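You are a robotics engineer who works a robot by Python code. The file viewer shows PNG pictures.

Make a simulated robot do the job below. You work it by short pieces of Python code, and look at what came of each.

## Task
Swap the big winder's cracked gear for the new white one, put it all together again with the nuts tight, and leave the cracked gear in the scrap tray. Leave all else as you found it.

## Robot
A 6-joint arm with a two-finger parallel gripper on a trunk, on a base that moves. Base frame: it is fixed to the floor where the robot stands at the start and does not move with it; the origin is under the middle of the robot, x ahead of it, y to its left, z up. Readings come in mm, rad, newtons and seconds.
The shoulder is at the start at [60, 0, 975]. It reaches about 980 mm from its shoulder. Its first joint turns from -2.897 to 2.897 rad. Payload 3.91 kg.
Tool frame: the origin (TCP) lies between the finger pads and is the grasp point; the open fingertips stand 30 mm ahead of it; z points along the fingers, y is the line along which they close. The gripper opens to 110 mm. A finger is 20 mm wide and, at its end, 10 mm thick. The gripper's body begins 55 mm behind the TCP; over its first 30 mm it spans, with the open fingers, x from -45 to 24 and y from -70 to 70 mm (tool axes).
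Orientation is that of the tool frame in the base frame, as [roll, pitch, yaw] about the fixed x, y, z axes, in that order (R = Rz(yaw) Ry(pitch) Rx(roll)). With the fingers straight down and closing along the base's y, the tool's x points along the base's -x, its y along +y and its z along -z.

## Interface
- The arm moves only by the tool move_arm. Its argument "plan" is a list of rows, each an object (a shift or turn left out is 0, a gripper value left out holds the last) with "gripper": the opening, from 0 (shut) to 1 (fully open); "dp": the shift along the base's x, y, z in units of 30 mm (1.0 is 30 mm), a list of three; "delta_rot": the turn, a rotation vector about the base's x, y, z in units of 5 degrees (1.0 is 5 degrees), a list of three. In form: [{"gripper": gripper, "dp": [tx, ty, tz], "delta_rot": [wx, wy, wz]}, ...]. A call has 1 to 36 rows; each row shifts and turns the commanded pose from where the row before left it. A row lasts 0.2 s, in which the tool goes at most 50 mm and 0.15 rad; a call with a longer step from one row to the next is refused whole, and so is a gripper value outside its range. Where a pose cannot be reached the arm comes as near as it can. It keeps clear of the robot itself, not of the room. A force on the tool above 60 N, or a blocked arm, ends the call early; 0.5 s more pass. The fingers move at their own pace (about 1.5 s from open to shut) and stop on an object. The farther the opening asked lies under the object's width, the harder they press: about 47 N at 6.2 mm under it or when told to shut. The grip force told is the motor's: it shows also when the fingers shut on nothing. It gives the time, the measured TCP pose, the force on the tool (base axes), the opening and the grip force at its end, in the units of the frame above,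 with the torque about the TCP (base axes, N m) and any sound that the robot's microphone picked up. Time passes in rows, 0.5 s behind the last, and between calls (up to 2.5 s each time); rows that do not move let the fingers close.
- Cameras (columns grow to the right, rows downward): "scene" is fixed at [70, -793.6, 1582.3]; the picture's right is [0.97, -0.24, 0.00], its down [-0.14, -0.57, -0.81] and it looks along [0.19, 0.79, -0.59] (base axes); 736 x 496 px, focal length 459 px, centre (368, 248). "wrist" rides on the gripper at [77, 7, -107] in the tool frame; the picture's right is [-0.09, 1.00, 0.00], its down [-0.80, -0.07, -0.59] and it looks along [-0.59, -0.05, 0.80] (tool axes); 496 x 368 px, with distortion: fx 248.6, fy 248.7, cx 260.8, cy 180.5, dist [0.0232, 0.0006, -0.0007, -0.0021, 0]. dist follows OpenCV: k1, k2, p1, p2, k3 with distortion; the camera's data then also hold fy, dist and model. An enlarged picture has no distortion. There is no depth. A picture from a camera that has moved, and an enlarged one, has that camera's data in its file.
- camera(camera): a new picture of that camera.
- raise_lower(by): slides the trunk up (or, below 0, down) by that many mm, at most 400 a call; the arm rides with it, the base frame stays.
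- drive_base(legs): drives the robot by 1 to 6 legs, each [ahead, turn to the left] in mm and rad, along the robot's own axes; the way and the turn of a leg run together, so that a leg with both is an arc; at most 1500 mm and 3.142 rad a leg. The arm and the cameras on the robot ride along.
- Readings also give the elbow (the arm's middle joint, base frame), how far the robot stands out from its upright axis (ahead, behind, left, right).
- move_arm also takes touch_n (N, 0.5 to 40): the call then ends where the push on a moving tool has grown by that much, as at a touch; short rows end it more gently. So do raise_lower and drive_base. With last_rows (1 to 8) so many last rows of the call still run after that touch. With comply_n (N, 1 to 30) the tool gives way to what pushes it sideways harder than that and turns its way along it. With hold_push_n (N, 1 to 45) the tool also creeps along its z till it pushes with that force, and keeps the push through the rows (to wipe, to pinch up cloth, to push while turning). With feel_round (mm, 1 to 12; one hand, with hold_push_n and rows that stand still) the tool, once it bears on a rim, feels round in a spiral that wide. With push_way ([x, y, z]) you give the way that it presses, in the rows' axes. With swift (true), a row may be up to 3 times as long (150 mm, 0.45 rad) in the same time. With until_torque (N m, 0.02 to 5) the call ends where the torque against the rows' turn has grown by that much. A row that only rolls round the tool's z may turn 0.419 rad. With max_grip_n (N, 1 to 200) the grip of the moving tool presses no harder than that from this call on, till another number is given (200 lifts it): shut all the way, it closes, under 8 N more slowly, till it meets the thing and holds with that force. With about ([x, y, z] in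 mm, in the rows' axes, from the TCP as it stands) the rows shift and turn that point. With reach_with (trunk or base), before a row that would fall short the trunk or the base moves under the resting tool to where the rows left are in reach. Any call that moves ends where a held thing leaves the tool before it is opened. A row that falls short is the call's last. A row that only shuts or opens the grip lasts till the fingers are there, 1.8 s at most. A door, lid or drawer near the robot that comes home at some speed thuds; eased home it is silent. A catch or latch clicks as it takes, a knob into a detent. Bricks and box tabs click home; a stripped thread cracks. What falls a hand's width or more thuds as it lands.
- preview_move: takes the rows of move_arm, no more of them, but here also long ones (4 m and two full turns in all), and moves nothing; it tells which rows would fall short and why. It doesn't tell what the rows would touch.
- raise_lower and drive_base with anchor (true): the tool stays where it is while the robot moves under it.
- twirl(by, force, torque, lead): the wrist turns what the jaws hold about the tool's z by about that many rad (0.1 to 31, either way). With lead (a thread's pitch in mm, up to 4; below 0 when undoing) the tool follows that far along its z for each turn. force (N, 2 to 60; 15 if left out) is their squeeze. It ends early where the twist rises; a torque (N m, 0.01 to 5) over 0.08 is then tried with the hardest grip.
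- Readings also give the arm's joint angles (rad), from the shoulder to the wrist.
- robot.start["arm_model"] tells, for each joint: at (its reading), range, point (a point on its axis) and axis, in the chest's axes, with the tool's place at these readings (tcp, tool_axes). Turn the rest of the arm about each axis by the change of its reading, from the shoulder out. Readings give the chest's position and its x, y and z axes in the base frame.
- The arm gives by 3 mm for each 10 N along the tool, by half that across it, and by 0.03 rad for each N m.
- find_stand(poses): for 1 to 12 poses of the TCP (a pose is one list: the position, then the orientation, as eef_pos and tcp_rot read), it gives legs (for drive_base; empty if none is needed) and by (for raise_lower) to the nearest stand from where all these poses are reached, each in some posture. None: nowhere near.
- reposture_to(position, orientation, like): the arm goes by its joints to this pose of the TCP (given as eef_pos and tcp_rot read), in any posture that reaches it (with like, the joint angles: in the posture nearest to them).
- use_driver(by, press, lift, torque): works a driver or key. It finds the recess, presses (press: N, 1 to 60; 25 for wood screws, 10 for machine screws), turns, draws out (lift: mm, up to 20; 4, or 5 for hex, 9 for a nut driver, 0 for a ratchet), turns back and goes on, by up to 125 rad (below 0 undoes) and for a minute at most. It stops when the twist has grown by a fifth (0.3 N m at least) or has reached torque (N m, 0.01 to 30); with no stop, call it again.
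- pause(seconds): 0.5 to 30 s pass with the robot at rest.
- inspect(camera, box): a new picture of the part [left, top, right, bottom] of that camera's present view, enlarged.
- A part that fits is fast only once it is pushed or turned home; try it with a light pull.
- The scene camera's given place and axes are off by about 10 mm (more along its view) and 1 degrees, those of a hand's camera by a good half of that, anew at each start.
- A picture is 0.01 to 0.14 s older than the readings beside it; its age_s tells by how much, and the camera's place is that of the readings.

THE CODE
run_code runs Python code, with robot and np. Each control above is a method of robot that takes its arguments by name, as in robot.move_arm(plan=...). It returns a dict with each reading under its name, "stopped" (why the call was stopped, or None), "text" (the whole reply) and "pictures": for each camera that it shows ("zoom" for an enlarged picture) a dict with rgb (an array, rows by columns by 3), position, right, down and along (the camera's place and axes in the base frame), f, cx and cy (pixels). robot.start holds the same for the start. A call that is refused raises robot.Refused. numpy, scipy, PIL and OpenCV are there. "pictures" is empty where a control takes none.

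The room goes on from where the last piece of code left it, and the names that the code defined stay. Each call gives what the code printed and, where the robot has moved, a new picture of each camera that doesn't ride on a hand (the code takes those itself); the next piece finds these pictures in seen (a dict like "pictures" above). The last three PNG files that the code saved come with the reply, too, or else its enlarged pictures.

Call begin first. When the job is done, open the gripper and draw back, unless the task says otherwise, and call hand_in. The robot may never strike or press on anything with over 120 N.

Request:
begin()

```text
The code runs in /workdir/runs/start0.
t: 0.0
eef_pos: [373.2, 171.7, 994.0]
tcp_rot: [3.141, 0.001, 3.141]
contact_force: [1.0, 0.8, 0.6]
wrist_torque: [0.02, -0.01, 0.03]
grip_width: 110.0
gripper_force: 0.1
joint angles: [-0.501, -0.021, 0.0, 2.187, 0.0, 0.976, 0.501]
elbow: [87.5, 17.7, 1375.3]
trunk travel left (down, up): [-400.0, 210.0]
robot x, y, heading: [0.9, 1.9, 0.001]
stands out: [430.0, 260.0, 263.0, 263.0]
chest position: [-0.5, -0.7, 973.7]
chest axes: [[1.0, 0.0, 0.0], [0.0, 1.0, 0.0], [0.0, 0.0, 1.0]]
at 0 s; pictures: scene
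```

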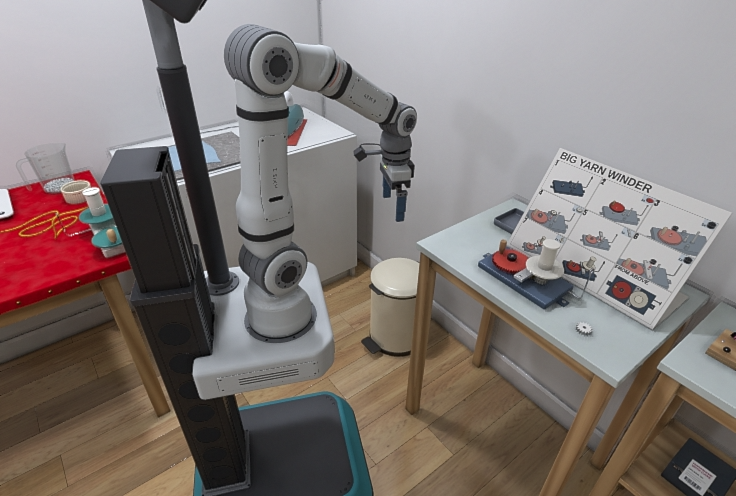

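```python
print(robot.start.keys())
print(robot.start["arm_model"])
from PIL import Image
def save(p,name):
    Image.fromarray(p['rgb']).save(name)
r=robot.inspect(camera="scene",box=[480,130,736,345]); save(r['pictures']['zoom'],'a.png')
r=robot.inspect(camera="scene",box=[470,200,620,345]); save(r['pictures']['zoom'],'b.png')
r=robot.camera(camera="wrist"); save(r['pictures']['wrist'],'c.png')
print({k:v for k,v in r['pictures']['wrist'].items() if k!='rgb'})
```

```text
dict_keys(['stopped', 'text', 't', 'eef_pos', 'tcp_rot', 'contact_force', 'wrist_torque', 'grip_width', 'gripper_force', 'joint angles', 'elbow', 'trunk travel left (down, up)', 'robot x, y, heading', 'stands out', 'chest position', 'chest axes', 'pictures', 'arm_model'])
{'at': [-0.50143, -0.02077, 0.0, 2.1862, 0.00017, 0.97616, 0.50126], 'range': [[-2.86234, 2.86234], [-1.46608, 2.05949], [0.0, 0.0], [0.03491, 2.56563], [-2.86234, 2.86234], [-2.00713, 2.00713], [-3.00197, 3.00197]], 'point': [[60.0, 0.0, -159.8], [60.0, 0.0, 0.2], [57.8, -1.2, 120.1], [85.8, 14.1, 400.9], [190.4, 71.4, 365.9], [373.1, 171.6, 224.9], [373.1, 171.7, 154.9]], 'axis': [[0.0, 0.0, -1.0], [-0.4807, 0.8769, 0.0], [0.0, 0.0, 0.0], [-0.4807, 0.8769, 0.0], [0.7264, 0.3982, -0.5601], [-0.4806, 0.8769, 0.0002], [0.0, 0.0002, -1.0]], 'slides': [False, False, False, False, False, False, False], 'tcp': [373.1, 171.7, 19.9], 'tool_axes': [[-1.0, -0.0001, 0.0], [-0.0001, 1.0, 0.0002], [0.0, 0.0002, -1.0]]}
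{'position': array([ 295.7,  178. , 1102. ]), 'right': array([ 8.800e-02,  9.961e-01, -4.000e-04]), 'down': array([ 0.8007, -0.0705,  0.5949]), 'along': array([ 0.5925, -0.0527, -0.8038]), 'f': 248.6, 'cx': 260.8, 'cy': 180.5, 'fy': 248.7, 'dist': array([ 0.0232,  0.0006, -0.0007, -0.0021,  0.    ]), 'model': 'radial', 'age_s': 0.053}
at 0 s; pictures: a.png, b.png, c.png
```

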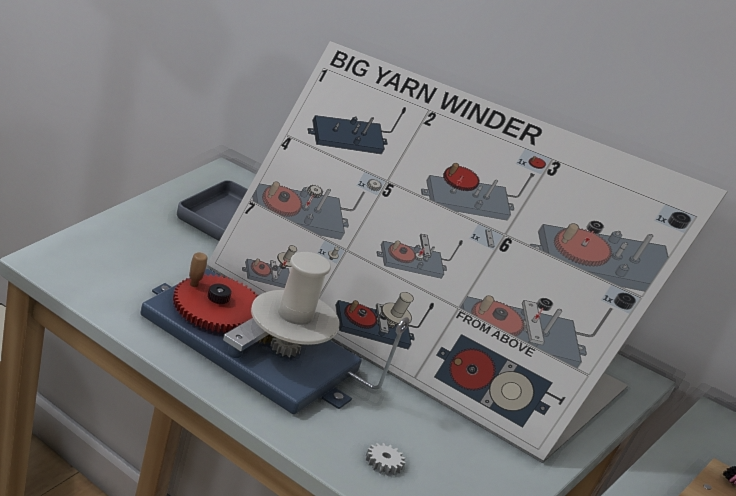

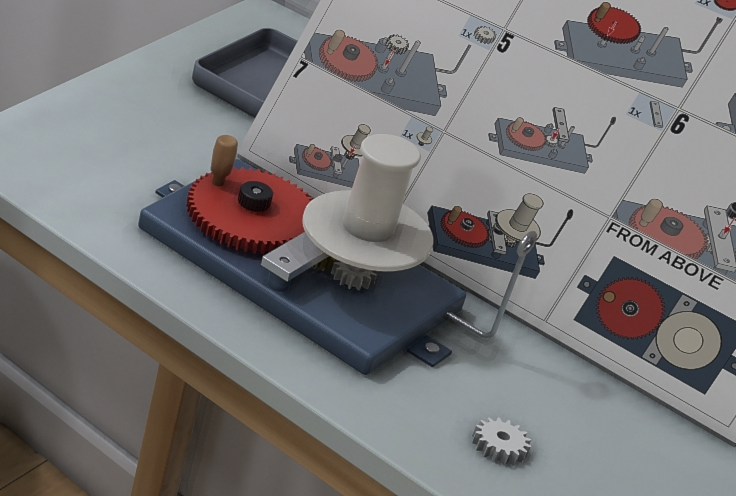

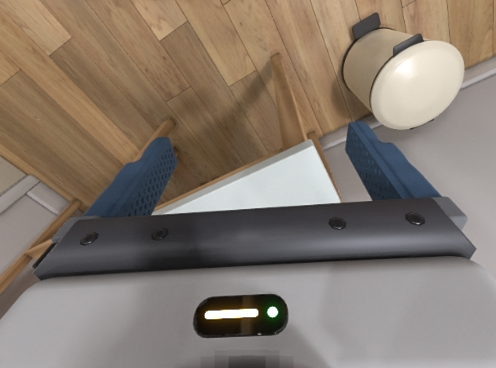

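```python
r=robot.inspect(camera="scene",box=[540,150,660,240]); save(r['pictures']['zoom'],'a.png')
r=robot.inspect(camera="scene",box=[610,180,730,300]); save(r['pictures']['zoom'],'b.png')
r=robot.inspect(camera="scene",box=[510,200,630,300]); save(r['pictures']['zoom'],'c.png')
S=robot.start['pictures']['scene']
print({k:v for k,v in S.items() if k!='rgb'})
```

```text
{'position': array([  70. , -793.6, 1582.3]), 'right': array([ 0.9718, -0.2359,  0.    ]), 'down': array([-0.139 , -0.5726, -0.808 ]), 'along': array([ 0.1906,  0.7852, -0.5892]), 'f': 458.6, 'cx': 368.0, 'cy': 248.0, 'age_s': 0.039}
at 0 s; pictures: a.png, b.png, c.png
```

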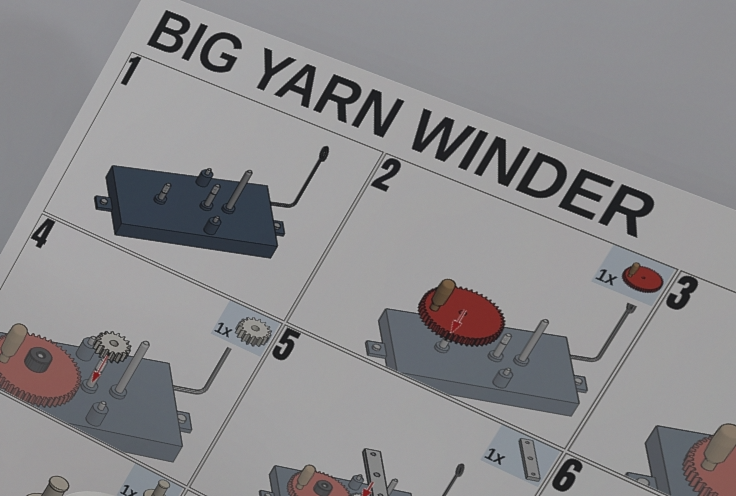

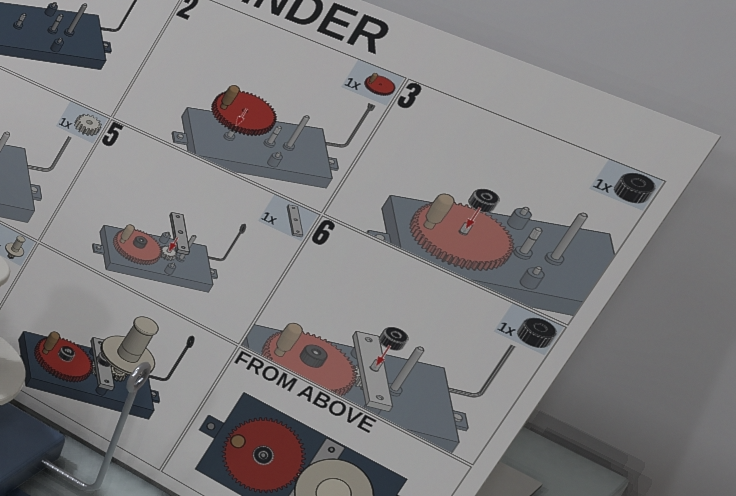

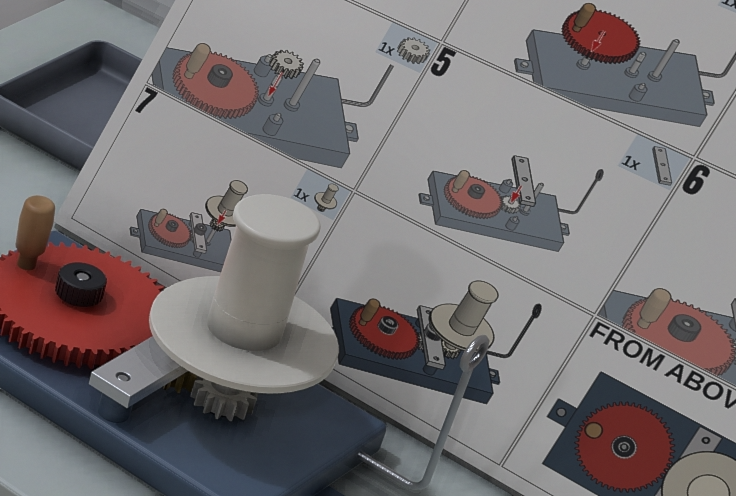

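```python
r=robot.inspect(camera="scene",box=[0,130,180,290]); save(r['pictures']['zoom'],'a.png')
r=robot.inspect(camera="scene",box=[616,280,736,496]); save(r['pictures']['zoom'],'b.png')
r=robot.inspect(camera="scene",box=[150,80,350,200]); save(r['pictures']['zoom'],'c.png')
def ray(P,u,v):
    import cv2
    if 'dist' in P and P.get('dist') is not None and np.any(P['dist']):
        K=np.array([[P['f'],0,P['cx']],[0,P.get('fy',P['f']),P['cy']],[0,0,1]])
        x,y=cv2.undistortPoints(np.array([[[u,v]]],float),K,np.array(P['dist'],float))[0,0]
    else:
        x=(u-P['cx'])/P['f']; y=(v-P['cy'])/P.get('fy',P['f'])
    d=np.array(P['along'])+x*np.array(P['right'])+y*np.array(P['down'])
    return np.array(P['position'],float),d/np.linalg.norm(d)
def atz(P,u,v,z):
    o,d=ray(P,u,v); return o+d*(z-o[2])/d[2]
for n,(u,v) in dict(leg1=(412,412),leg_b=(479,365),legr=(598,466)).items(): print(n,atz(S,u,v,0))
for z in (700,750,800):
    print(z,[atz(S,u,v,z).round() for u,v in [(417,243),(615,381),(710,295),(513,197),(584,328),(545,272),(510,220)]])
```

```text
leg1 [491.87042231 211.4751329    0.        ]
leg_b [ 8.46592999e+02  3.64303735e+02 -2.27373675e-13]
legr [ 1.06479276e+03 -1.51929348e+02 -2.27373675e-13]
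700 [array([520., 371., 700.]), array([ 792., -266.,  700.]), array([1253.,  -71.,  700.]), array([977., 575., 700.]), array([ 824., -100.,  700.]), array([850., 134., 700.]), array([887., 427., 700.])]
750 [array([494., 305., 750.]), array([ 751., -296.,  750.]), array([1186., -112.,  750.]), array([926., 497., 750.]), array([ 781., -139.,  750.]), array([806.,  82., 750.]), array([841., 358., 750.])]
800 [array([469., 239., 800.]), array([ 710., -326.,  800.]), array([1119., -153.,  800.]), array([874., 419., 800.]), array([ 739., -178.,  800.]), array([762.,  29., 800.]), array([795., 289., 800.])]
at 0 s; pictures: a.png, b.png, c.png
```

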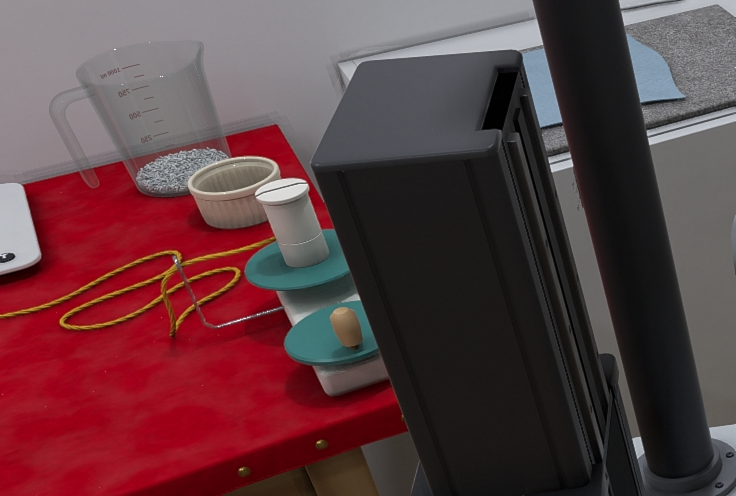

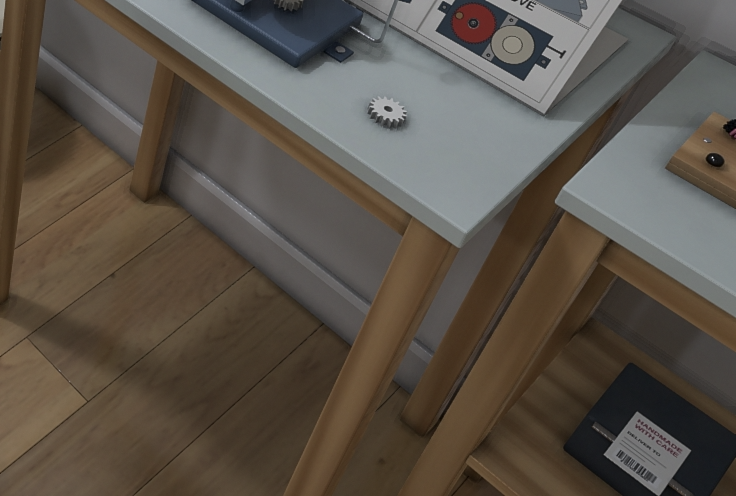

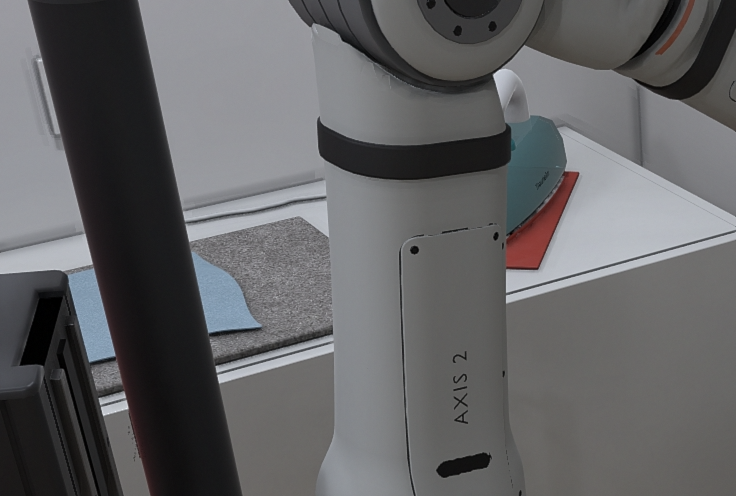

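```python
from scipy.spatial.transform import Rotation as Ro
import cv2, pickle, time
cur=robot.start
def RR(r): return Ro.from_euler('xyz',r['tcp_rot']).as_matrix()
def show(r):
    print('pos',np.round(r['eef_pos'],1),'rot',np.round(r['tcp_rot'],3),'F',r['contact_force'],'T',r['wrist_torque'],'w',r['grip_width'],'gf',r['gripper_force'],'stop',r['stopped'])
def Rdown(yaw_deg,tilt_deg=0):
    # fingers down; yaw 0: camera toward -x. tilt>0: fingers lean toward the camera side (camera looks more steeply down)
    R0=np.array([[-1,0,0],[0,1,0],[0,0,-1.]])
    return Ro.from_euler('z',yaw_deg,degrees=True).as_matrix()@Ro.from_euler('y',tilt_deg,degrees=True).as_matrix()@R0
def rows_to(p,R,p0,R0,step=30,rstep=0.12,g=None):
    dp=np.array(p,float)-np.array(p0,float); rv=Ro.from_matrix(R@R0.T).as_rotvec()
    n=int(max(1,np.ceil(np.linalg.norm(dp)/step),np.ceil(np.linalg.norm(rv)/rstep)))
    row=dict(dp=list(map(float,dp/n/30)),delta_rot=list(map(float,np.degrees(rv)/n/5)))
    if g is not None: row['gripper']=g
    return [dict(row) for _ in range(n)]
def mv(plan,**k):
    global cur
    cur=robot.move_arm(plan=plan,**k); return cur
def goto(p,R=None,step=30,rstep=0.12,g=None,quiet=False,**k):
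    R=RR(cur) if R is None else R
    pl=rows_to(p,R,cur['eef_pos'],RR(cur),step,rstep,g)
    while pl:
        r=mv(pl[:36],**k); pl=pl[36:]
        if r['stopped']: break
    if not quiet: show(r)
    return r
r=goto([540,0,1080],Rdown(23,10))
print(r['text'])
w=robot.camera(camera='wrist')['pictures']['wrist']; save(w,'a.png')
```

```text
pos [5.3990e+02 9.0000e-01 1.0801e+03] rot [ 3.14  -0.17  -2.737] F [0.1, -0.1, -1.0] T [0.0, 0.03, 0.01] w 110.0 gf 0.1 stop None
t: 2.3
eef_pos: [539.9, 0.9, 1080.1]
tcp_rot: [3.14, -0.17, -2.737]
contact_force: [0.1, -0.1, -1.0]
wrist_torque: [0.0, 0.03, 0.01]
grip_width: 110.0
gripper_force: 0.1
joint angles: [-0.028, 0.278, 0.0, 1.574, -0.061, 1.449, -0.365]
elbow: [206.2, 4.5, 1351.7]
joints allow a turn about the tool's z of: [3.316, -2.618]
trunk travel left (down, up): [-400.0, 210.0]
robot x, y, heading: [0.9, 1.9, 0.001]
stands out: [618.0, 260.0, 263.0, 263.0]
chest position: [-0.6, -0.7, 973.7]
chest axes: [[1.0, 0.0, 0.0001], [0.0, 1.0, 0.0], [-0.0001, 0.0, 1.0]]
at 2 s; pictures: scene, a.png
```

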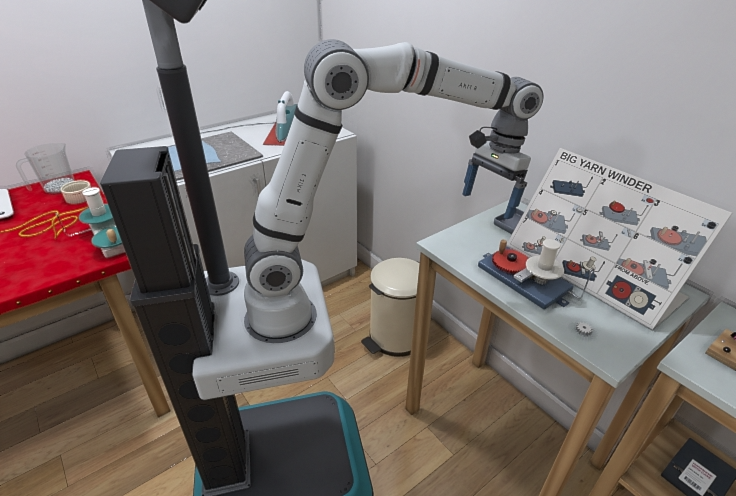

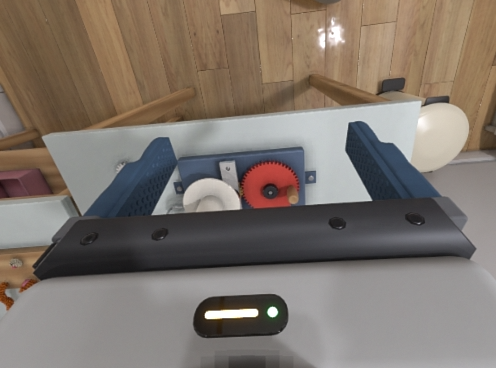

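```python
np.set_printoptions(suppress=True,precision=3,linewidth=150)
print(atz(S,160,412,0), atz(S,392,352,0))
r=goto([400,0,1100],Rdown(0,0))
cur=robot.drive_base(legs=[[0,-0.55],[255,0],[0,0.55+0.40]])
print(cur['text'])
```

```text
[-470.327  445.044   -0.   ] [500.043 523.56    0.   ]
pos [ 399.2   -1.2 1100.5] rot [-3.141 -0.004  3.137] F [-0.2, 0.2, -0.1] T [-0.02, -0.02, -0.02] w 110.0 gf 0.0 stop None
t: 10.6
eef_pos: [590.2, 11.4, 1100.6]
tcp_rot: [-3.141, -0.009, -2.752]
contact_force: [0.4, 0.0, -0.2]
wrist_torque: [-0.03, 0.03, -0.02]
grip_width: 110.0
gripper_force: 0.1
joint angles: [0.0, -0.155, 0.0, 2.018, 0.0, 1.285, 0.002]
elbow: [254.0, -127.7, 1375.7]
trunk travel left (down, up): [-400.0, 210.0]
robot x, y, heading: [220.2, -141.0, 0.393]
stands out: [445.0, 260.0, 263.0, 263.0]
chest position: [220.1, -140.9, 975.5]
chest axes: [[0.9245, 0.3813, -0.0002], [-0.3813, 0.9245, 0.0001], [0.0002, 0.0, 1.0]]
at 11 s; pictures: scene
```

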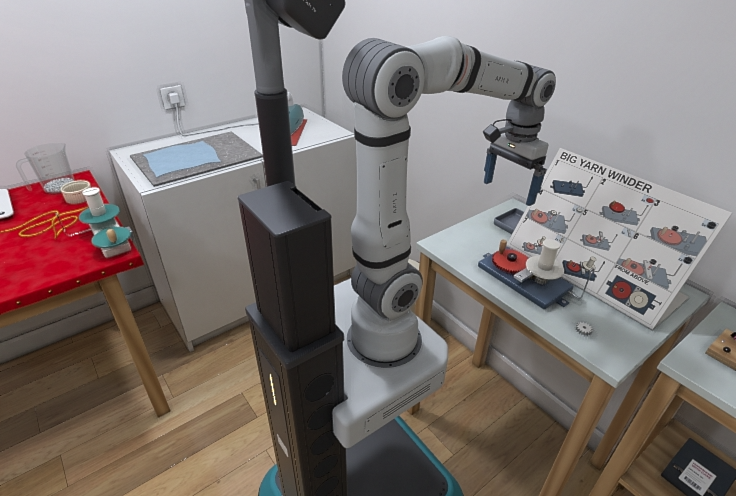

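```python
views=[]
def snap(name=None,box=None,keep=True):
    r=robot.camera(camera='wrist') if box is None else robot.inspect(camera='wrist',box=box)
    P=r['pictures']['wrist' if box is None else 'zoom']
    P=dict(P); P['tcp']=np.array(cur['eef_pos']); P['R']=RR(cur); P['box']=box
    if name: save(P,name)
    if keep: views.append(P)
    return P
r=goto([690,10,1020],Rdown(23,0))
P=snap('a.png'); P2=snap('b.png',[130,40,370,218])
print({k:v for k,v in P2.items() if k!='rgb'},P2['rgb'].shape)
print(robot.camera(camera='wrist')['text'])
```

```text
pos [ 690.     8.9 1021.4] rot [ 3.137  0.    -2.743] F [-0.4, -0.1, 0.3] T [0.05, 0.03, 0.0] w 110.0 gf 0.1 stop None
{'position': array([ 616.9,  -14.3, 1127.8]), 'right': array([-0.307,  0.952,  0.005]), 'down': array([0.766, 0.244, 0.595]), 'along': array([ 0.565,  0.187, -0.804]), 'f': 517.0, 'cx': 269.3, 'cy': 290.1, 'age_s': 0.036, 'tcp': array([ 690. ,    8.9, 1021.4]), 'R': array([[-0.922, -0.388, -0.002],
       [-0.388,  0.922,  0.004],
       [ 0.   ,  0.005, -1.   ]]), 'box': [130, 40, 370, 218]} (369, 496, 3)
taken
at 12 s; pictures: scene, a.png, b.png
```

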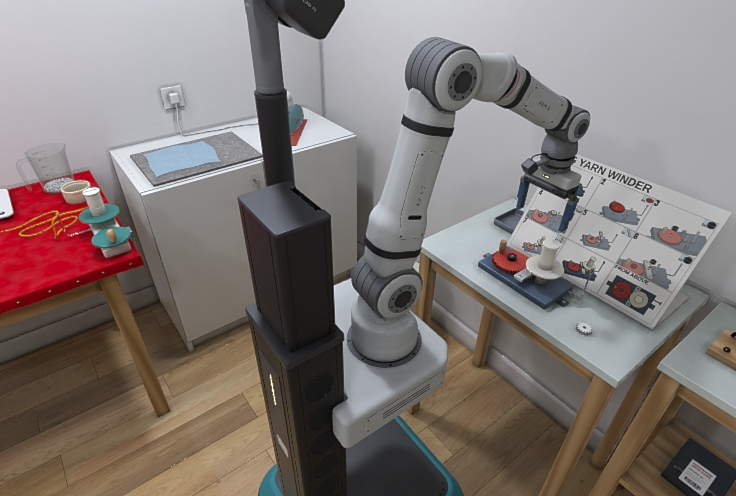

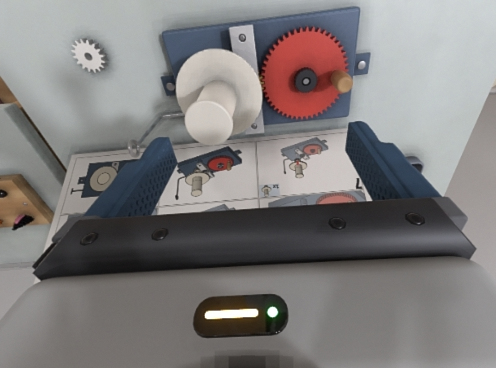

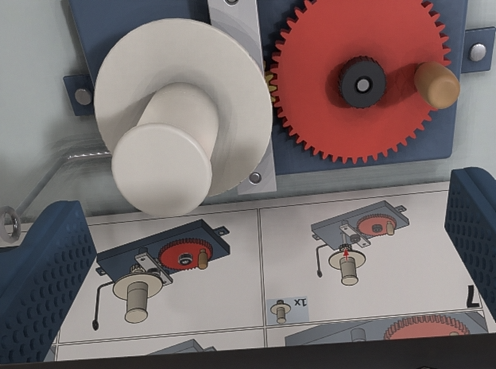

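```python
def tri(obs):
    A=np.zeros((3,3)); b=np.zeros(3)
    for P,u,v in obs:
        o,d=ray(P,u,v); M=np.eye(3)-np.outer(d,d); A+=M; b+=M@o
    X=np.linalg.solve(A,b)
    res=[np.linalg.norm(np.cross(X-ray(P,u,v)[0],ray(P,u,v)[1])) for P,u,v in obs]
    return X,np.round(res,2)
def sc(u,v): return (S,470+u*150/736*1.0,200+v*145/496)
Z=robot.inspect(camera="scene",box=[470,200,620,345])['pictures']['zoom']
print('nut',tri([(Z,256,190),(P,305,81)]))
print('gear',tri([(Z,503,436),(P,88,56)]))
print('spool top',tri([(Z,391,150),(P,209,121)]))
print('pin',tri([(Z,285,260),(P,242,37)]))
print('tab',tri([(Z,432,348),(P,170,86)]))
print('tab2',tri([(Z,174,187),(P,362,64)]))
print('eye',tri([(Z,528,243),(P,134,146)]))
print('handle',tri([(Z,226,141),(P,343,84)]))
```

```text
nut (array([669.843,  55.192, 852.582]), array([1.73, 1.73]))
gear (array([ 733.472, -183.308,  807.787]), array([0.53, 0.53]))
spool top (array([706.603, -28.517, 942.255]), array([2.17, 2.17]))
pin (array([653.391, -19.705, 846.374]), array([0.46, 0.46]))
tab (array([738.614, -92.345, 805.561]), array([0.39, 0.39]))
tab2 (array([640.323, 122.038, 811.167]), array([2.06, 2.06]))
eye (array([778.762, -99.668, 899.521]), array([3.18, 3.18]))
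handle (array([655.305,  84.957, 880.257]), array([2.56, 2.56]))
at 12 s; pictures: 022_zoom.png
```

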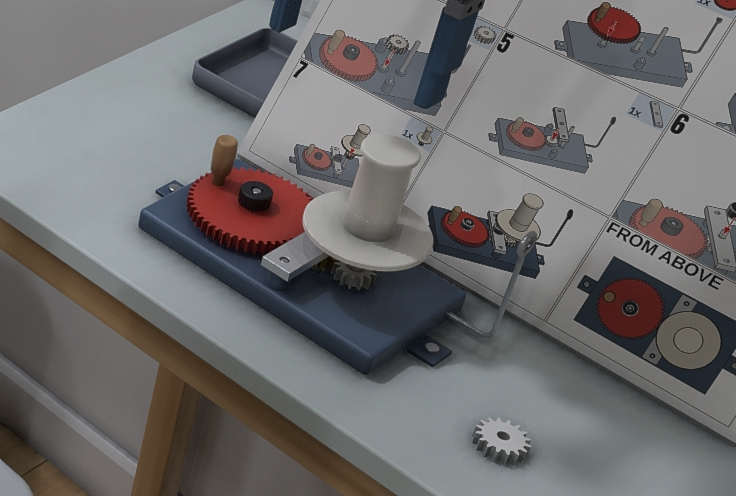

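```python
for n,(u,v) in dict(bl=(507,246),br=(653,329),tray1=(495,219),tray2=(516,207),tray3=(512,233)).items(): print(n,atz(S,u,v,802))
print(atz(P,347,129,802),atz(P,70,155,802))
# board top corners: plane guess
for n,(u,v) in dict(tl=(560,148),tr=(731,213)).items():
    print(n,[atz(S,u,v,z).round() for z in (950,1000,1050)])
def mosaic(name=None,box=(40,0,460,210),k=3):
    # stitch undistorted zooms into one pinhole picture of focal length 248.6*k
    tw,th=496/k,368/k
    nx=int(np.ceil((box[2]-box[0])/(tw-8))); ny=int(np.ceil((box[3]-box[1])/(th-8)))
    xs=np.linspace(box[0],box[2]-tw,nx) if nx>1 else [box[0]]
    ys=np.linspace(box[1],box[3]-th,ny) if ny>1 else [box[1]]
    T=[]
    for y in ys:
        for x in xs:
            T.append(snap(None,[int(x),int(y),int(x+tw),int(y+th)],keep=False))
    return T
t0=time.time(); T=mosaic(); print(time.time()-t0,len(T))
for t in T: print(t['box'],t['f'],t['cx'],t['cy'],t['rgb'].shape,t['position'],t['along'])
```

```text
bl [717.175 160.593 802.   ]
br [ 890.885 -220.605  802.   ]
tray1 [749.381 302.784 802.   ]
tray2 [849.824 353.934 802.   ]
tray3 [763.668 218.368 802.   ]
[722.768 150.004 802.   ] [ 887.166 -222.499  802.   ]
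tl [array([1031.,  448.,  950.]), array([ 955.,  350., 1000.]), array([ 879.,  252., 1050.])]
tr [array([1233.,  -24.,  950.]), array([1141.,  -85., 1000.]), array([1049., -146., 1050.])]
3.451490879058838 6
[40, 0, 205, 122] 760.3 660.9 543.0 (369, 496, 3) [ 616.9  -14.3 1127.8] [ 0.565  0.187 -0.804]
[167, 0, 332, 122] 750.9 281.0 540.7 (369, 496, 3) [ 616.9  -14.3 1127.8] [ 0.565  0.187 -0.804]
[294, 0, 460, 122] 752.4 -100.2 540.8 (369, 496, 3) [ 616.9  -14.3 1127.8] [ 0.565  0.187 -0.804]
[40, 87, 205, 210] 749.7 656.6 280.1 (369, 496, 3) [ 616.9  -14.3 1127.8] [ 0.565  0.187 -0.804]
[167, 87, 332, 210] 748.2 281.0 280.0 (369, 496, 3) [ 616.9  -14.3 1127.8] [ 0.565  0.187 -0.804]
[294, 87, 460, 210] 748.2 -98.8 280.0 (369, 496, 3) [ 616.9  -14.3 1127.8] [ 0.565  0.187 -0.804]
at 12 s; pictures: 026_zoom.png, 027_zoom.png, 028_zoom.png
```

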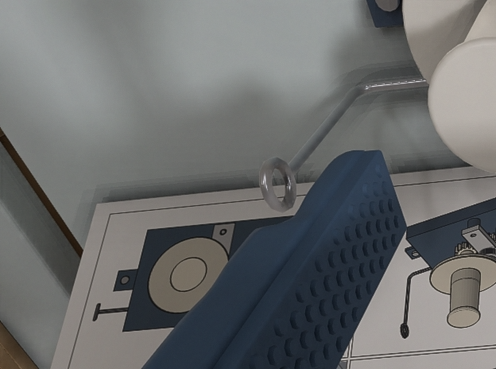

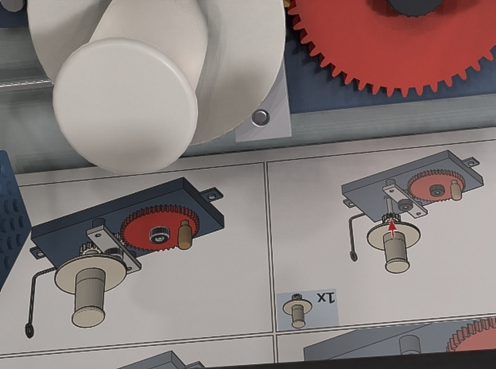

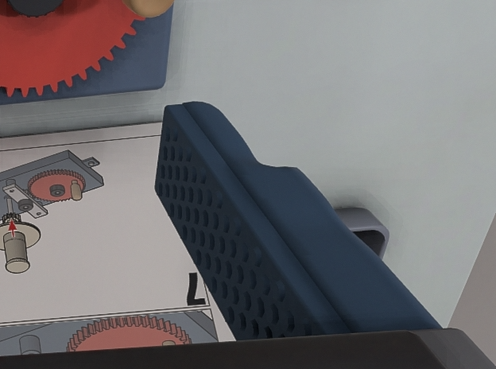

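```python
def stitch(T,f=746.,x0=-0.92,x1=0.84,y0=-0.73,y1=0.13):
    W=int((x1-x0)*f); H=int((y1-y0)*f); cx=-x0*f; cy=-y0*f
    out=np.zeros((H,W,3),np.float32); wt=np.zeros((H,W),np.float32)
    for t in T:
        s=f/t['f']
        M=np.array([[s,0,cx-s*t['cx']],[0,s,cy-s*t['cy']]])
        h,w=t['rgb'].shape[:2]
        ww=np.minimum.outer(np.minimum(np.arange(h),np.arange(h)[::-1]),np.minimum(np.arange(w),np.arange(w)[::-1])).astype(np.float32)
        ww=np.minimum(ww,15)
        im=cv2.warpAffine(t['rgb'].astype(np.float32),M,(W,H),flags=cv2.INTER_CUBIC,borderMode=cv2.BORDER_REPLICATE)
        ww=cv2.warpAffine(ww,M,(W,H))
        out+=im*ww[...,None]; wt+=ww
    out=(out/np.maximum(wt,1e-6)[...,None]).clip(0,255).astype(np.uint8)
    Q={k:T[0][k] for k in ('position','right','down','along','tcp','R')}
    Q.update(rgb=out,f=f,cx=cx,cy=cy)
    return Q
def big(name=None):
    Q=stitch(mosaic())
    if name: save(Q,name)
    return Q
cal=[stitch(T)]
HD=24.0
U=np.array([np.cos(np.radians(HD)),np.sin(np.radians(HD)),0]); V=np.array([-U[1],U[0],0])
def W(u,v,z): return U*u+V*v+np.array([0,0,z])
def uvz(p): p=np.array(p); return np.array([p@U,p@V,p[2]])
print(uvz(cur['eef_pos']))
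def Rt(yaw,tilt=0,roll=0):
    return Ro.from_euler('z',yaw,degrees=True).as_matrix()@Ro.from_euler('x',roll,degrees=True).as_matrix()@Rdown(0,tilt)
poses=[((590,-280,1020),24,0,0),((560,-230,1010),-10,0,0),((580,-330,1010),60,0,0),((640,-290,1020),24,20,0),((560,-280,1000),24,-15,0),((600,-380,1010),24,5,20),((600,-190,1010),24,5,-20)]
for p,y,t,ro in poses:
    r=goto(W(*p),Rt(y,t,ro)); 
    cal.append(big())
save(cal[1],'a.png'); save(cal[3],'b.png'); save(cal[5],'c.png')
```

```text
[ 633.966 -272.518 1021.4  ]
pos [ 653.1  -15.6 1017.6] rot [-3.135  0.001 -2.722] F [-0.7, 0.4, 1.2] T [0.01, 0.01, 0.0] w 110.0 gf 0.0 stop None
pos [ 604.1   17.9 1011.9] rot [3.136 0.006 2.969] F [1.0, 1.6, -0.5] T [0.0, 0.0, -0.03] w 110.0 gf 0.1 stop None
pos [ 664.8  -66.7 1009.6] rot [ 3.141 -0.002 -2.095] F [-0.1, -0.1, 0.4] T [-0.02, -0.01, 0.0] w 110.0 gf 0.0 stop None
pos [ 704.3   -3.4 1020.3] rot [-3.136 -0.353 -2.729] F [0.0, 0.3, 0.8] T [0.02, 0.0, 0.03] w 110.0 gf 0.0 stop None
pos [625.4 -28.6 999.8] rot [ 3.141  0.265 -2.722] F [0.2, -0.4, -0.7] T [0.0, 0.01, 0.02] w 110.0 gf 0.2 stop None
pos [ 701.4 -101.3 1009.8] rot [ 2.788 -0.083 -2.69 ] F [-0.1, 1.3, 0.3] T [-0.02, -0.03, -0.04] w 110.0 gf 0.0 stop None
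pos [ 625.9   68.8 1009.5] rot [-2.79  -0.083 -2.749] F [-0.5, -0.8, 0.1] T [0.01, -0.01, 0.02] w 110.0 gf 0.1 stop None
at 24 s; pictures: scene, a.png, b.png, c.png
```

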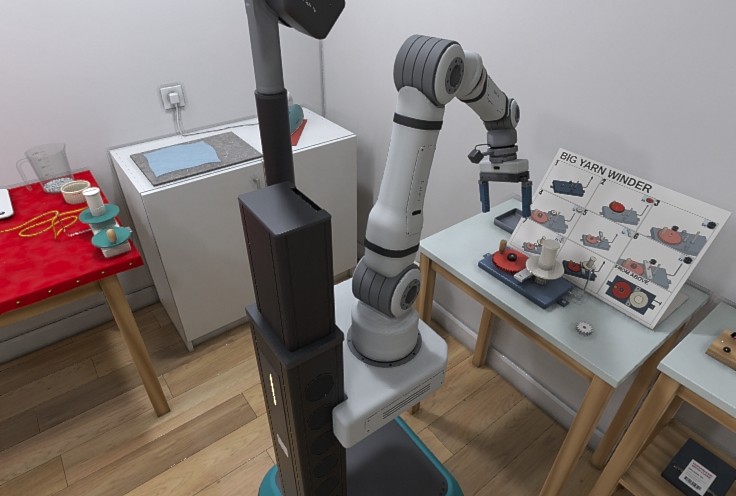

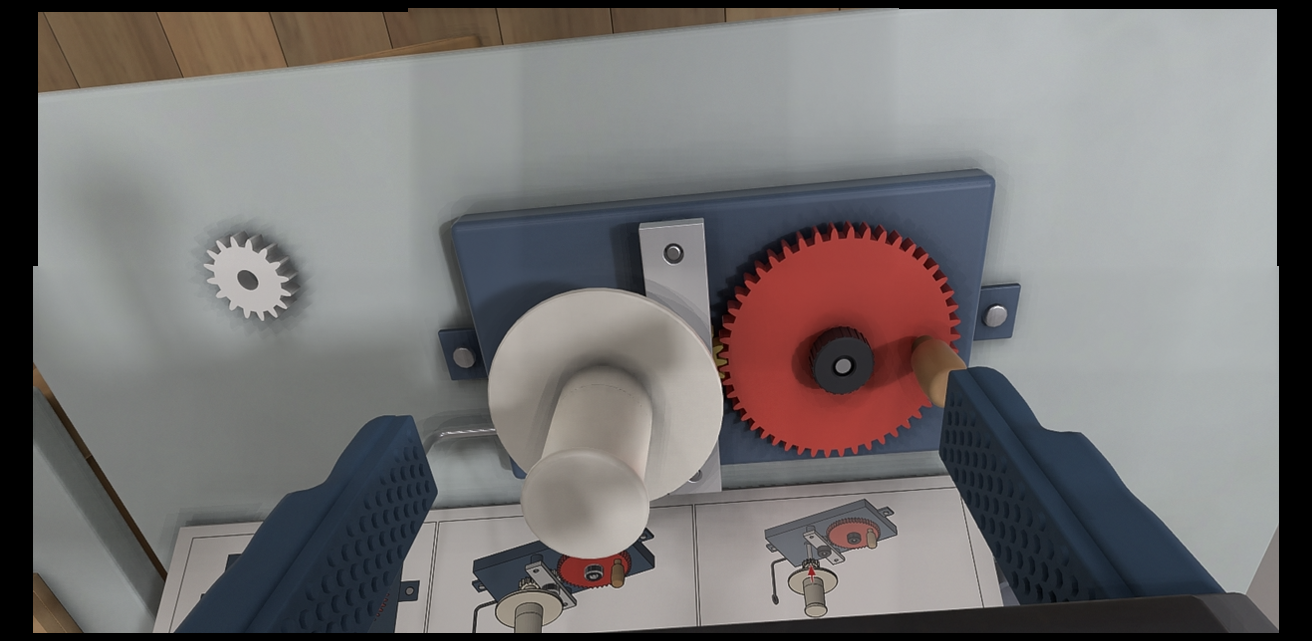

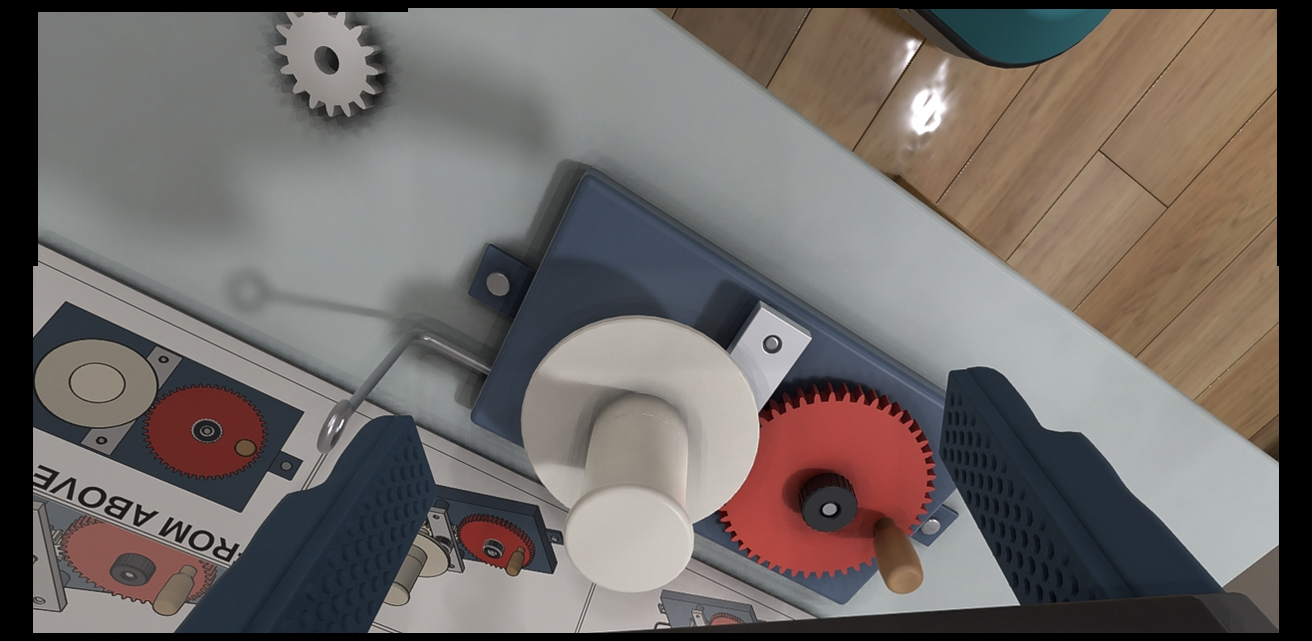

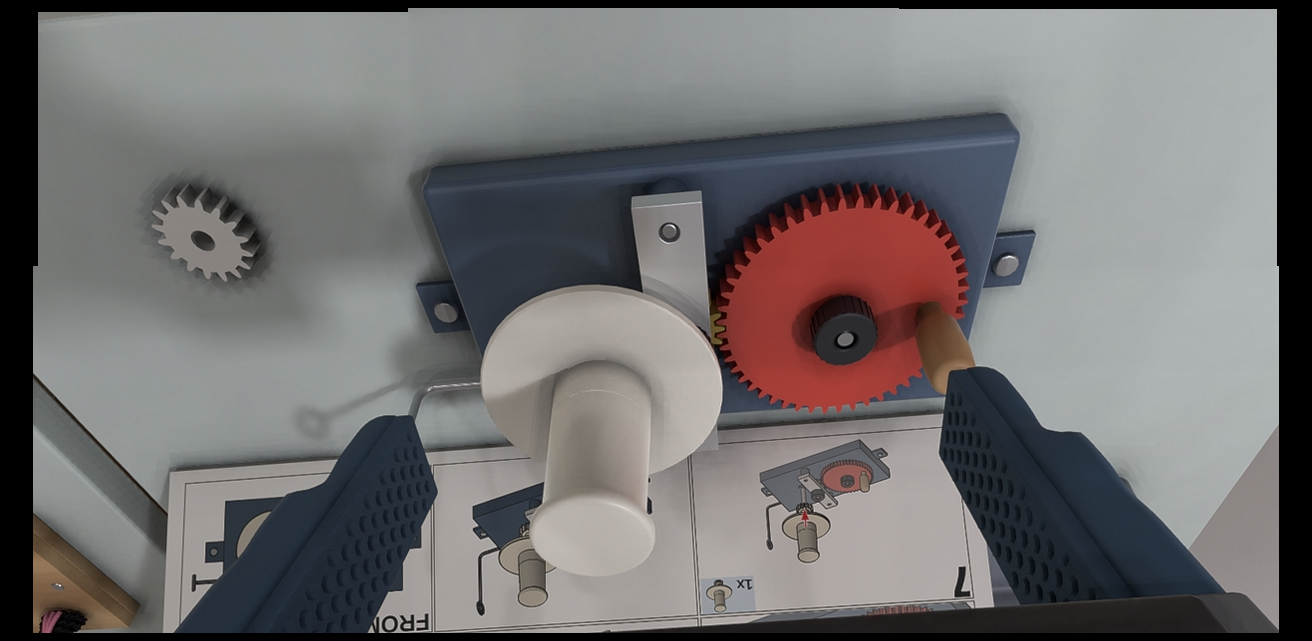

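```python
AM=robot.start['arm_model']
def fk(r):
    q=np.array(r['joint angles']); Rm=np.eye(3); t=np.zeros(3)
    for i in range(7):
        a=np.array(AM['axis'][i],float)
        if np.linalg.norm(a)<0.5: continue
        a/=np.linalg.norm(a); p=np.array(AM['point'][i])
        Ri=Ro.from_rotvec(a*(q[i]-AM['at'][i])).as_matrix()
        t=t+Rm@(p-Ri@p); Rm=Rm@Ri
    p=Rm@np.array(AM['tcp'])+t; Rt_=Rm@np.array(AM['tool_axes']).T
    C=np.array(r['chest axes']).T
    return C@p+np.array(r['chest position']), C@Rt_
for Q in cal:
    Rc=np.array([Q['right'],Q['down'],Q['along']]).T
    print(Q['R'].T@(Q['position']-Q['tcp']), Ro.from_matrix(Q['R'].T@Rc).as_rotvec())
r=goto(W(600,-280,1010),Rt(24))
ims=[]
for i in range(6):
    s=1 if i%2==0 else -1
    mv([dict(dp=[0.3*s,0,0]),dict(dp=[-0.3*s,0,0]),dict(dp=[0,0,0])])
    p,Rf=fk(cur)
    print(cur['eef_pos'],cur['tcp_rot'],p,Ro.from_matrix(Rf).as_euler('xyz'),cur['joint angles'],cur['chest position'],cur['chest axes'][0])
    ims.append(snap(None,[260,60,343,121],keep=False))
g=[cv2.cvtColor(i['rgb'],cv2.COLOR_RGB2GRAY).astype(np.float32) for i in ims]
for i in range(6): print(cv2.phaseCorrelate(g[0],g[i]),ims[i]['position'],ims[i]['along'])
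save(ims[0],'a.png')
```

```text
[  76.374    7.479 -106.367] [-0.484 -0.526  1.595]
[  77.343    6.574 -107.723] [-0.482 -0.526  1.596]
[  76.26     7.284 -105.52 ] [-0.479 -0.524  1.598]
[  76.49     8.522 -107.342] [-0.479 -0.529  1.598]
[  76.723    6.119 -106.901] [-0.479 -0.526  1.595]
[  76.76     6.305 -107.037] [-0.482 -0.527  1.595]
[  78.188    6.222 -106.717] [-0.48  -0.527  1.596]
[  76.07     8.692 -107.073] [-0.483 -0.527  1.599]
pos [ 662.3   -9.7 1009.4] rot [-3.138  0.002 -2.725] F [-0.2, -0.1, 0.8] T [-0.04, -0.01, 0.01] w 110.0 gf 0.1 stop None
[662.2, -9.5, 1008.9] [-3.14, 0.002, -2.725] [ 662.467  -11.485 1008.057] [-3.14   0.001 -2.727] [0.119, 0.065, 0.0, 2.047, -0.002, 1.028, -0.141] [221.1, -141.8, 974.4] [0.9244, 0.3814, 0.0]
[662.6, -9.3, 1009.0] [-3.14, 0.002, -2.725] [ 662.732  -11.395 1008.211] [-3.14   0.    -2.727] [0.119, 0.065, 0.0, 2.046, -0.002, 1.03, -0.141] [221.4, -141.7, 974.4] [0.9244, 0.3814, -0.0004]
[662.0, -11.0, 1011.6] [-3.138, 0.004, -2.725] [ 662.2    -11.686 1009.346] [-3.139  0.002 -2.727] [0.119, 0.063, 0.0, 2.046, -0.003, 1.03, -0.141] [220.9, -141.8, 974.5] [0.9244, 0.3814, 0.0001]
[662.4, -11.9, 1008.6] [-3.14, 0.002, -2.725] [ 662.011  -11.999 1008.903] [-3.14   0.002 -2.726] [0.12, 0.063, 0.0, 2.047, -0.002, 1.03, -0.143] [221.0, -141.8, 974.4] [0.9244, 0.3814, 0.0001]
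[662.5, -12.1, 1008.7] [-3.138, 0.004, -2.725] [ 662.453  -11.958 1009.009] [-3.138  0.003 -2.726] [0.12, 0.063, 0.0, 2.047, -0.003, 1.028, -0.143] [221.0, -141.7, 974.5] [0.9244, 0.3814, 0.0001]
[661.5, -12.3, 1009.8] [-3.14, 0.002, -2.725] [ 662.059  -11.957 1009.245] [-3.14   0.002 -2.726] [0.12, 0.063, 0.0, 2.046, -0.002, 1.031, -0.143] [220.9, -141.8, 974.4] [0.9244, 0.3814, 0.0001]
((-2.842170943040401e-14, 0.4999999999999716), 1.0000000000005547) [ 588.1  -35.8 1115.8] [ 0.565  0.191 -0.802]
((0.3444926739082632, -0.26119299601700163), 0.9200527702636718) [ 588.6  -35.6 1115.9] [ 0.565  0.191 -0.803]
((-0.35261708153549876, -2.2985242449157113), 0.7966574104817709) [ 588.8  -35.9 1116.5] [ 0.566  0.19  -0.802]
((0.8706285869529324, 1.2652614375750488), 0.9092275620524088) [ 588.1  -36.2 1115.8] [ 0.566  0.188 -0.803]
((2.647529338734728, 0.2310107678469251), 0.825815280843099) [ 588.1  -36.4 1115.7] [ 0.567  0.189 -0.802]
((0.6273456329906821, 0.4947866158825889), 0.9780167239990234) [ 588.1  -36.2 1116.3] [ 0.566  0.188 -0.803]
at 31 s; pictures: scene, a.png
```

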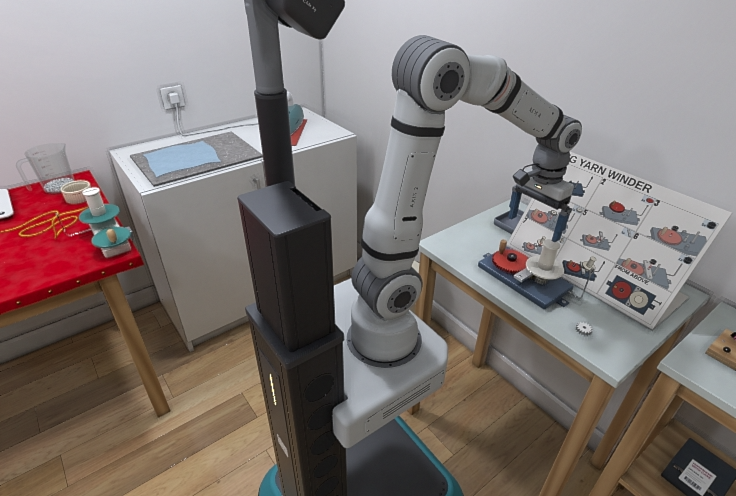

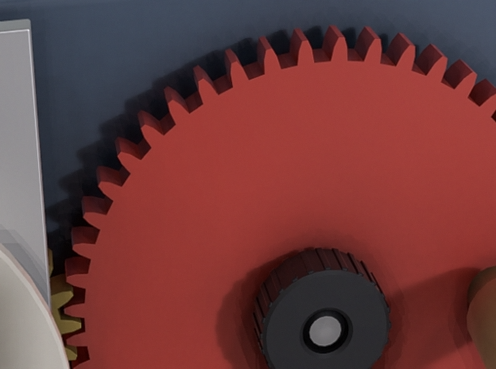

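```python
def Rcam(Q):
    M=np.array([Q['right'],Q['down'],Q['along']]).T
    u,s,vt=np.linalg.svd(M); return u@vt
TM=np.mean([Q['R'].T@(Q['position']-Q['tcp']) for Q in cal],0)
RM=Ro.from_matrix([Q['R'].T@Rcam(Q) for Q in cal]).mean().as_matrix()
print(TM,RM.T)
HE=np.zeros(6)   # correction in the camera frame: t, rotvec
def campose(Q,he=None):
    he=HE if he is None else he
    Rc=Rcam(Q); return np.array(Q['position'])+Rc@he[:3], Rc@Ro.from_rotvec(he[3:6]).as_matrix()
def proj(Q,X,he=None):
    o,Rc=campose(Q,he); c=(np.asarray(X)-o)@Rc
    return np.stack([Q['f']*c[...,0]/c[...,2]+Q['cx'],Q['f']*c[...,1]/c[...,2]+Q['cy']],-1)
def ray2(Q,u,v):
    o,Rc=campose(Q); d=Rc@np.array([(u-Q['cx'])/Q['f'],(v-Q['cy'])/Q['f'],1]); return o,d/np.linalg.norm(d)
def atz2(Q,u,v,z):
    o,d=ray2(Q,u,v); return uvz(o+d*(z-o[2])/d[2])
def tri2(obs):
    A=np.zeros((3,3)); b=np.zeros(3); L=[ray2(*o) for o in obs]
    for o,d in L:
        M=np.eye(3)-np.outer(d,d); A+=M; b+=M@o
    X=np.linalg.solve(A,b)
    return uvz(X),np.round([np.linalg.norm(np.cross(X-o,d)) for o,d in L],2)
def ortho(Q,c,half=20,res=0.2,halfv=None):
    # picture: right=+v, down=+u (like the wrist picture at yaw 24)
    halfv=halfv or half
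    a=np.arange(-half,half+1e-6,res); b=np.arange(-halfv,halfv+1e-6,res)
    vv,uu=np.meshgrid(b+c[1],a+c[0])
    X=uu[...,None]*U+vv[...,None]*V+np.array([0,0,c[2]])
    m=proj(Q,X).astype(np.float32)
    return cv2.remap(Q['rgb'],m[...,0],m[...,1],cv2.INTER_CUBIC)
feat={'stud':[(1,843.5,366),(3,829.5,509),(5,846,339)],'pin':[(1,673.5,253),(3,771.5,344),(5,669.5,232)],'tabR':[(1,463.5,357),(3,497.5,284),(5,445.5,313)],'tabL':[(1,996,315),(3,930,526),(5,1006.5,265)],'gear':[(1,247.5,280),(3,326.5,60),(5,203,240)]}
F3={}
for k,o in feat.items():
    F3[k],res=tri2([(cal[i],u,v) for i,u,v in o]); print(k,F3[k],res)
im=np.vstack([np.hstack([ortho(Q,F3[k],14,0.2) for Q in cal]) for k in F3])
Image.fromarray(im).save('a.png')
```

```text
[  76.776    7.15  -106.835] [[-0.088  0.996  0.001]
 [-0.801 -0.07  -0.594]
 [-0.592 -0.053  0.804]]
stud [ 637.409 -222.803  844.921] [0.3  0.47 0.57]
pin [ 589.777 -286.069  841.25 ] [0.47 0.6  0.8 ]
tabR [ 637.039 -387.03   804.373] [0.64 0.81 1.06]
tabL [ 637.476 -150.815  804.709] [0.65 0.49 0.59]
gear [ 594.515 -467.902  807.104] [0.27 0.92 1.03]
at 31 s; pictures: a.png
```

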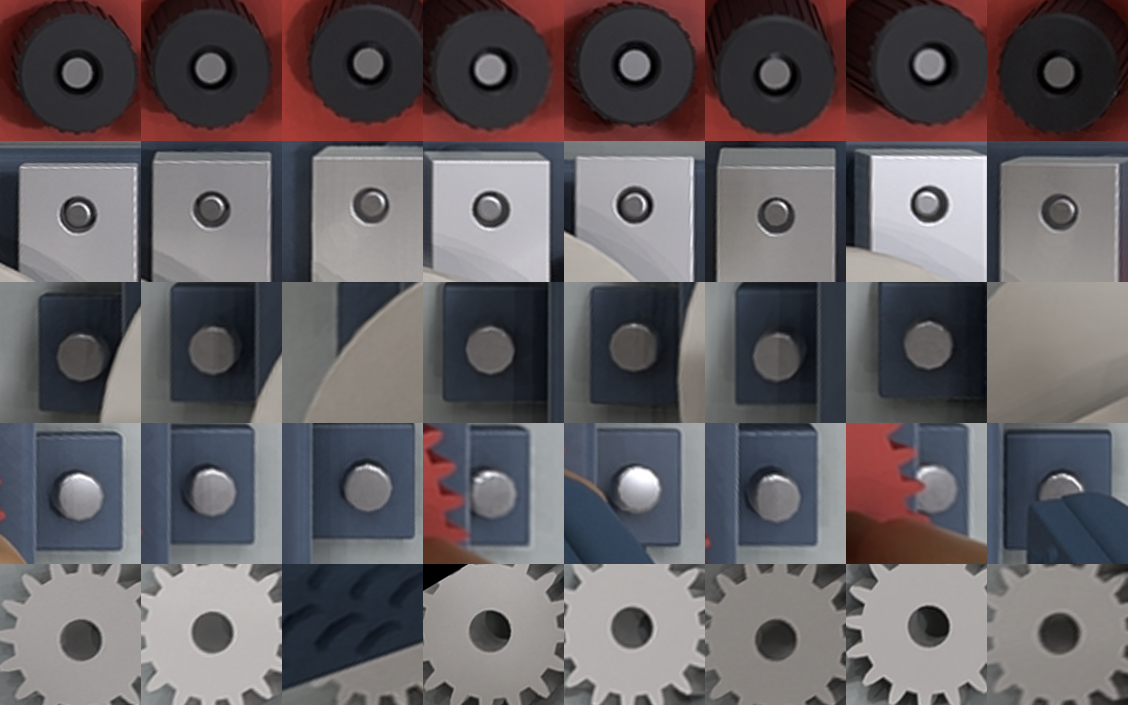

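```python
from scipy.optimize import least_squares
pk={'stud':[(77.5,73),(210.5,67),(368.5,63),(489.5,69.5),(634,64.5),(775.5,73),(928.5,64),(1058.5,72)],
'pin':[(78,215),(211.5,209),(371,204.5),(491,209),(634,205),(776,216),(930,203.5),(1059.5,212)],
'tabR':[(80,357),(212,350),None,(490,350),(633.5,347),(776.5,357),(928,345),None],
'tabL':[(80,497),(212,492),(367,487),(492,494),(638,490),(776,497),None,None],
'gear':[(81,640),(212.5,633),None,(490,631),(632,628),(776,639.5),(928.5,626),(1059.5,634)]}
OBS=[]
for ri,k in enumerate(pk):
    for i,p in enumerate(pk[k]):
        if p is None: continue
        X=W(F3[k][0]+(p[1]-141*ri-70.5)*0.2,F3[k][1]+(p[0]-141*i-70.5)*0.2,F3[k][2])
        OBS.append((i,k,proj(cal[i],X)))
def BA(OBS,cal,F0,verbose=True):
    keys=sorted(set(o[1] for o in OBS)); n=len(cal)
    def f(x):
        he=x[:6]; X=x[6:6+3*len(keys)].reshape(-1,3); D=x[6+3*len(keys):].reshape(n,6)
        res=[]
        for i,k,uv in OBS:
            res+=list((proj(cal[i],X[keys.index(k)],he+D[i])-uv)/0.6)
        return np.r_[res,he[:3]/5,he[3:]/0.01,(D[:,:3]/0.3).ravel(),(D[:,3:]/0.0009).ravel()]
    x0=np.r_[HE,np.array([W(*F0[k]) for k in keys]).ravel(),np.zeros(6*n)]
    s=least_squares(f,x0,x_scale='jac'); x=s.x
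    cov=np.linalg.inv(s.jac.T@s.jac); sd=np.sqrt(np.diag(cov))
    Fn={k:uvz(x[6+3*j:9+3*j]) for j,k in enumerate(keys)}
    if verbose:
        print('he',x[:3],x[3:6]*1000,'sd',sd[:3],sd[3:6]*1000,'rms',np.sqrt(np.mean(s.fun[:2*len(OBS)]**2))*0.6)
        for j,k in enumerate(keys): print(k,Fn[k],sd[6+3*j:9+3*j])
        D=x[6+3*len(keys):].reshape(n,6); print('pose dev',D[:,:3].std(0),D[:,3:].std(0)*1000)
    return x[:6],Fn
HE,F3=BA(OBS,cal,F3)
```

```text
he [ 3.239  5.827 -7.127] [ 1.946 -8.449  3.755] sd [1.107 0.985 1.773] [2.475 2.846 3.243] rms 0.2524641355806726
gear [ 594.235 -469.811  810.298] [0.814 1.105 0.918]
pin [ 590.766 -284.075  844.966] [0.563 0.601 0.695]
stud [ 639.784 -220.216  848.306] [0.552 0.579 0.729]
tabL [ 640.39  -146.939  807.64 ] [0.708 0.813 0.904]
tabR [ 638.258 -387.597  807.204] [0.638 0.749 0.858]
pose dev [0.303 0.22  0.094] [0.57  0.924 0.452]
at 31 s; pictures: none, as the robot has not moved
```

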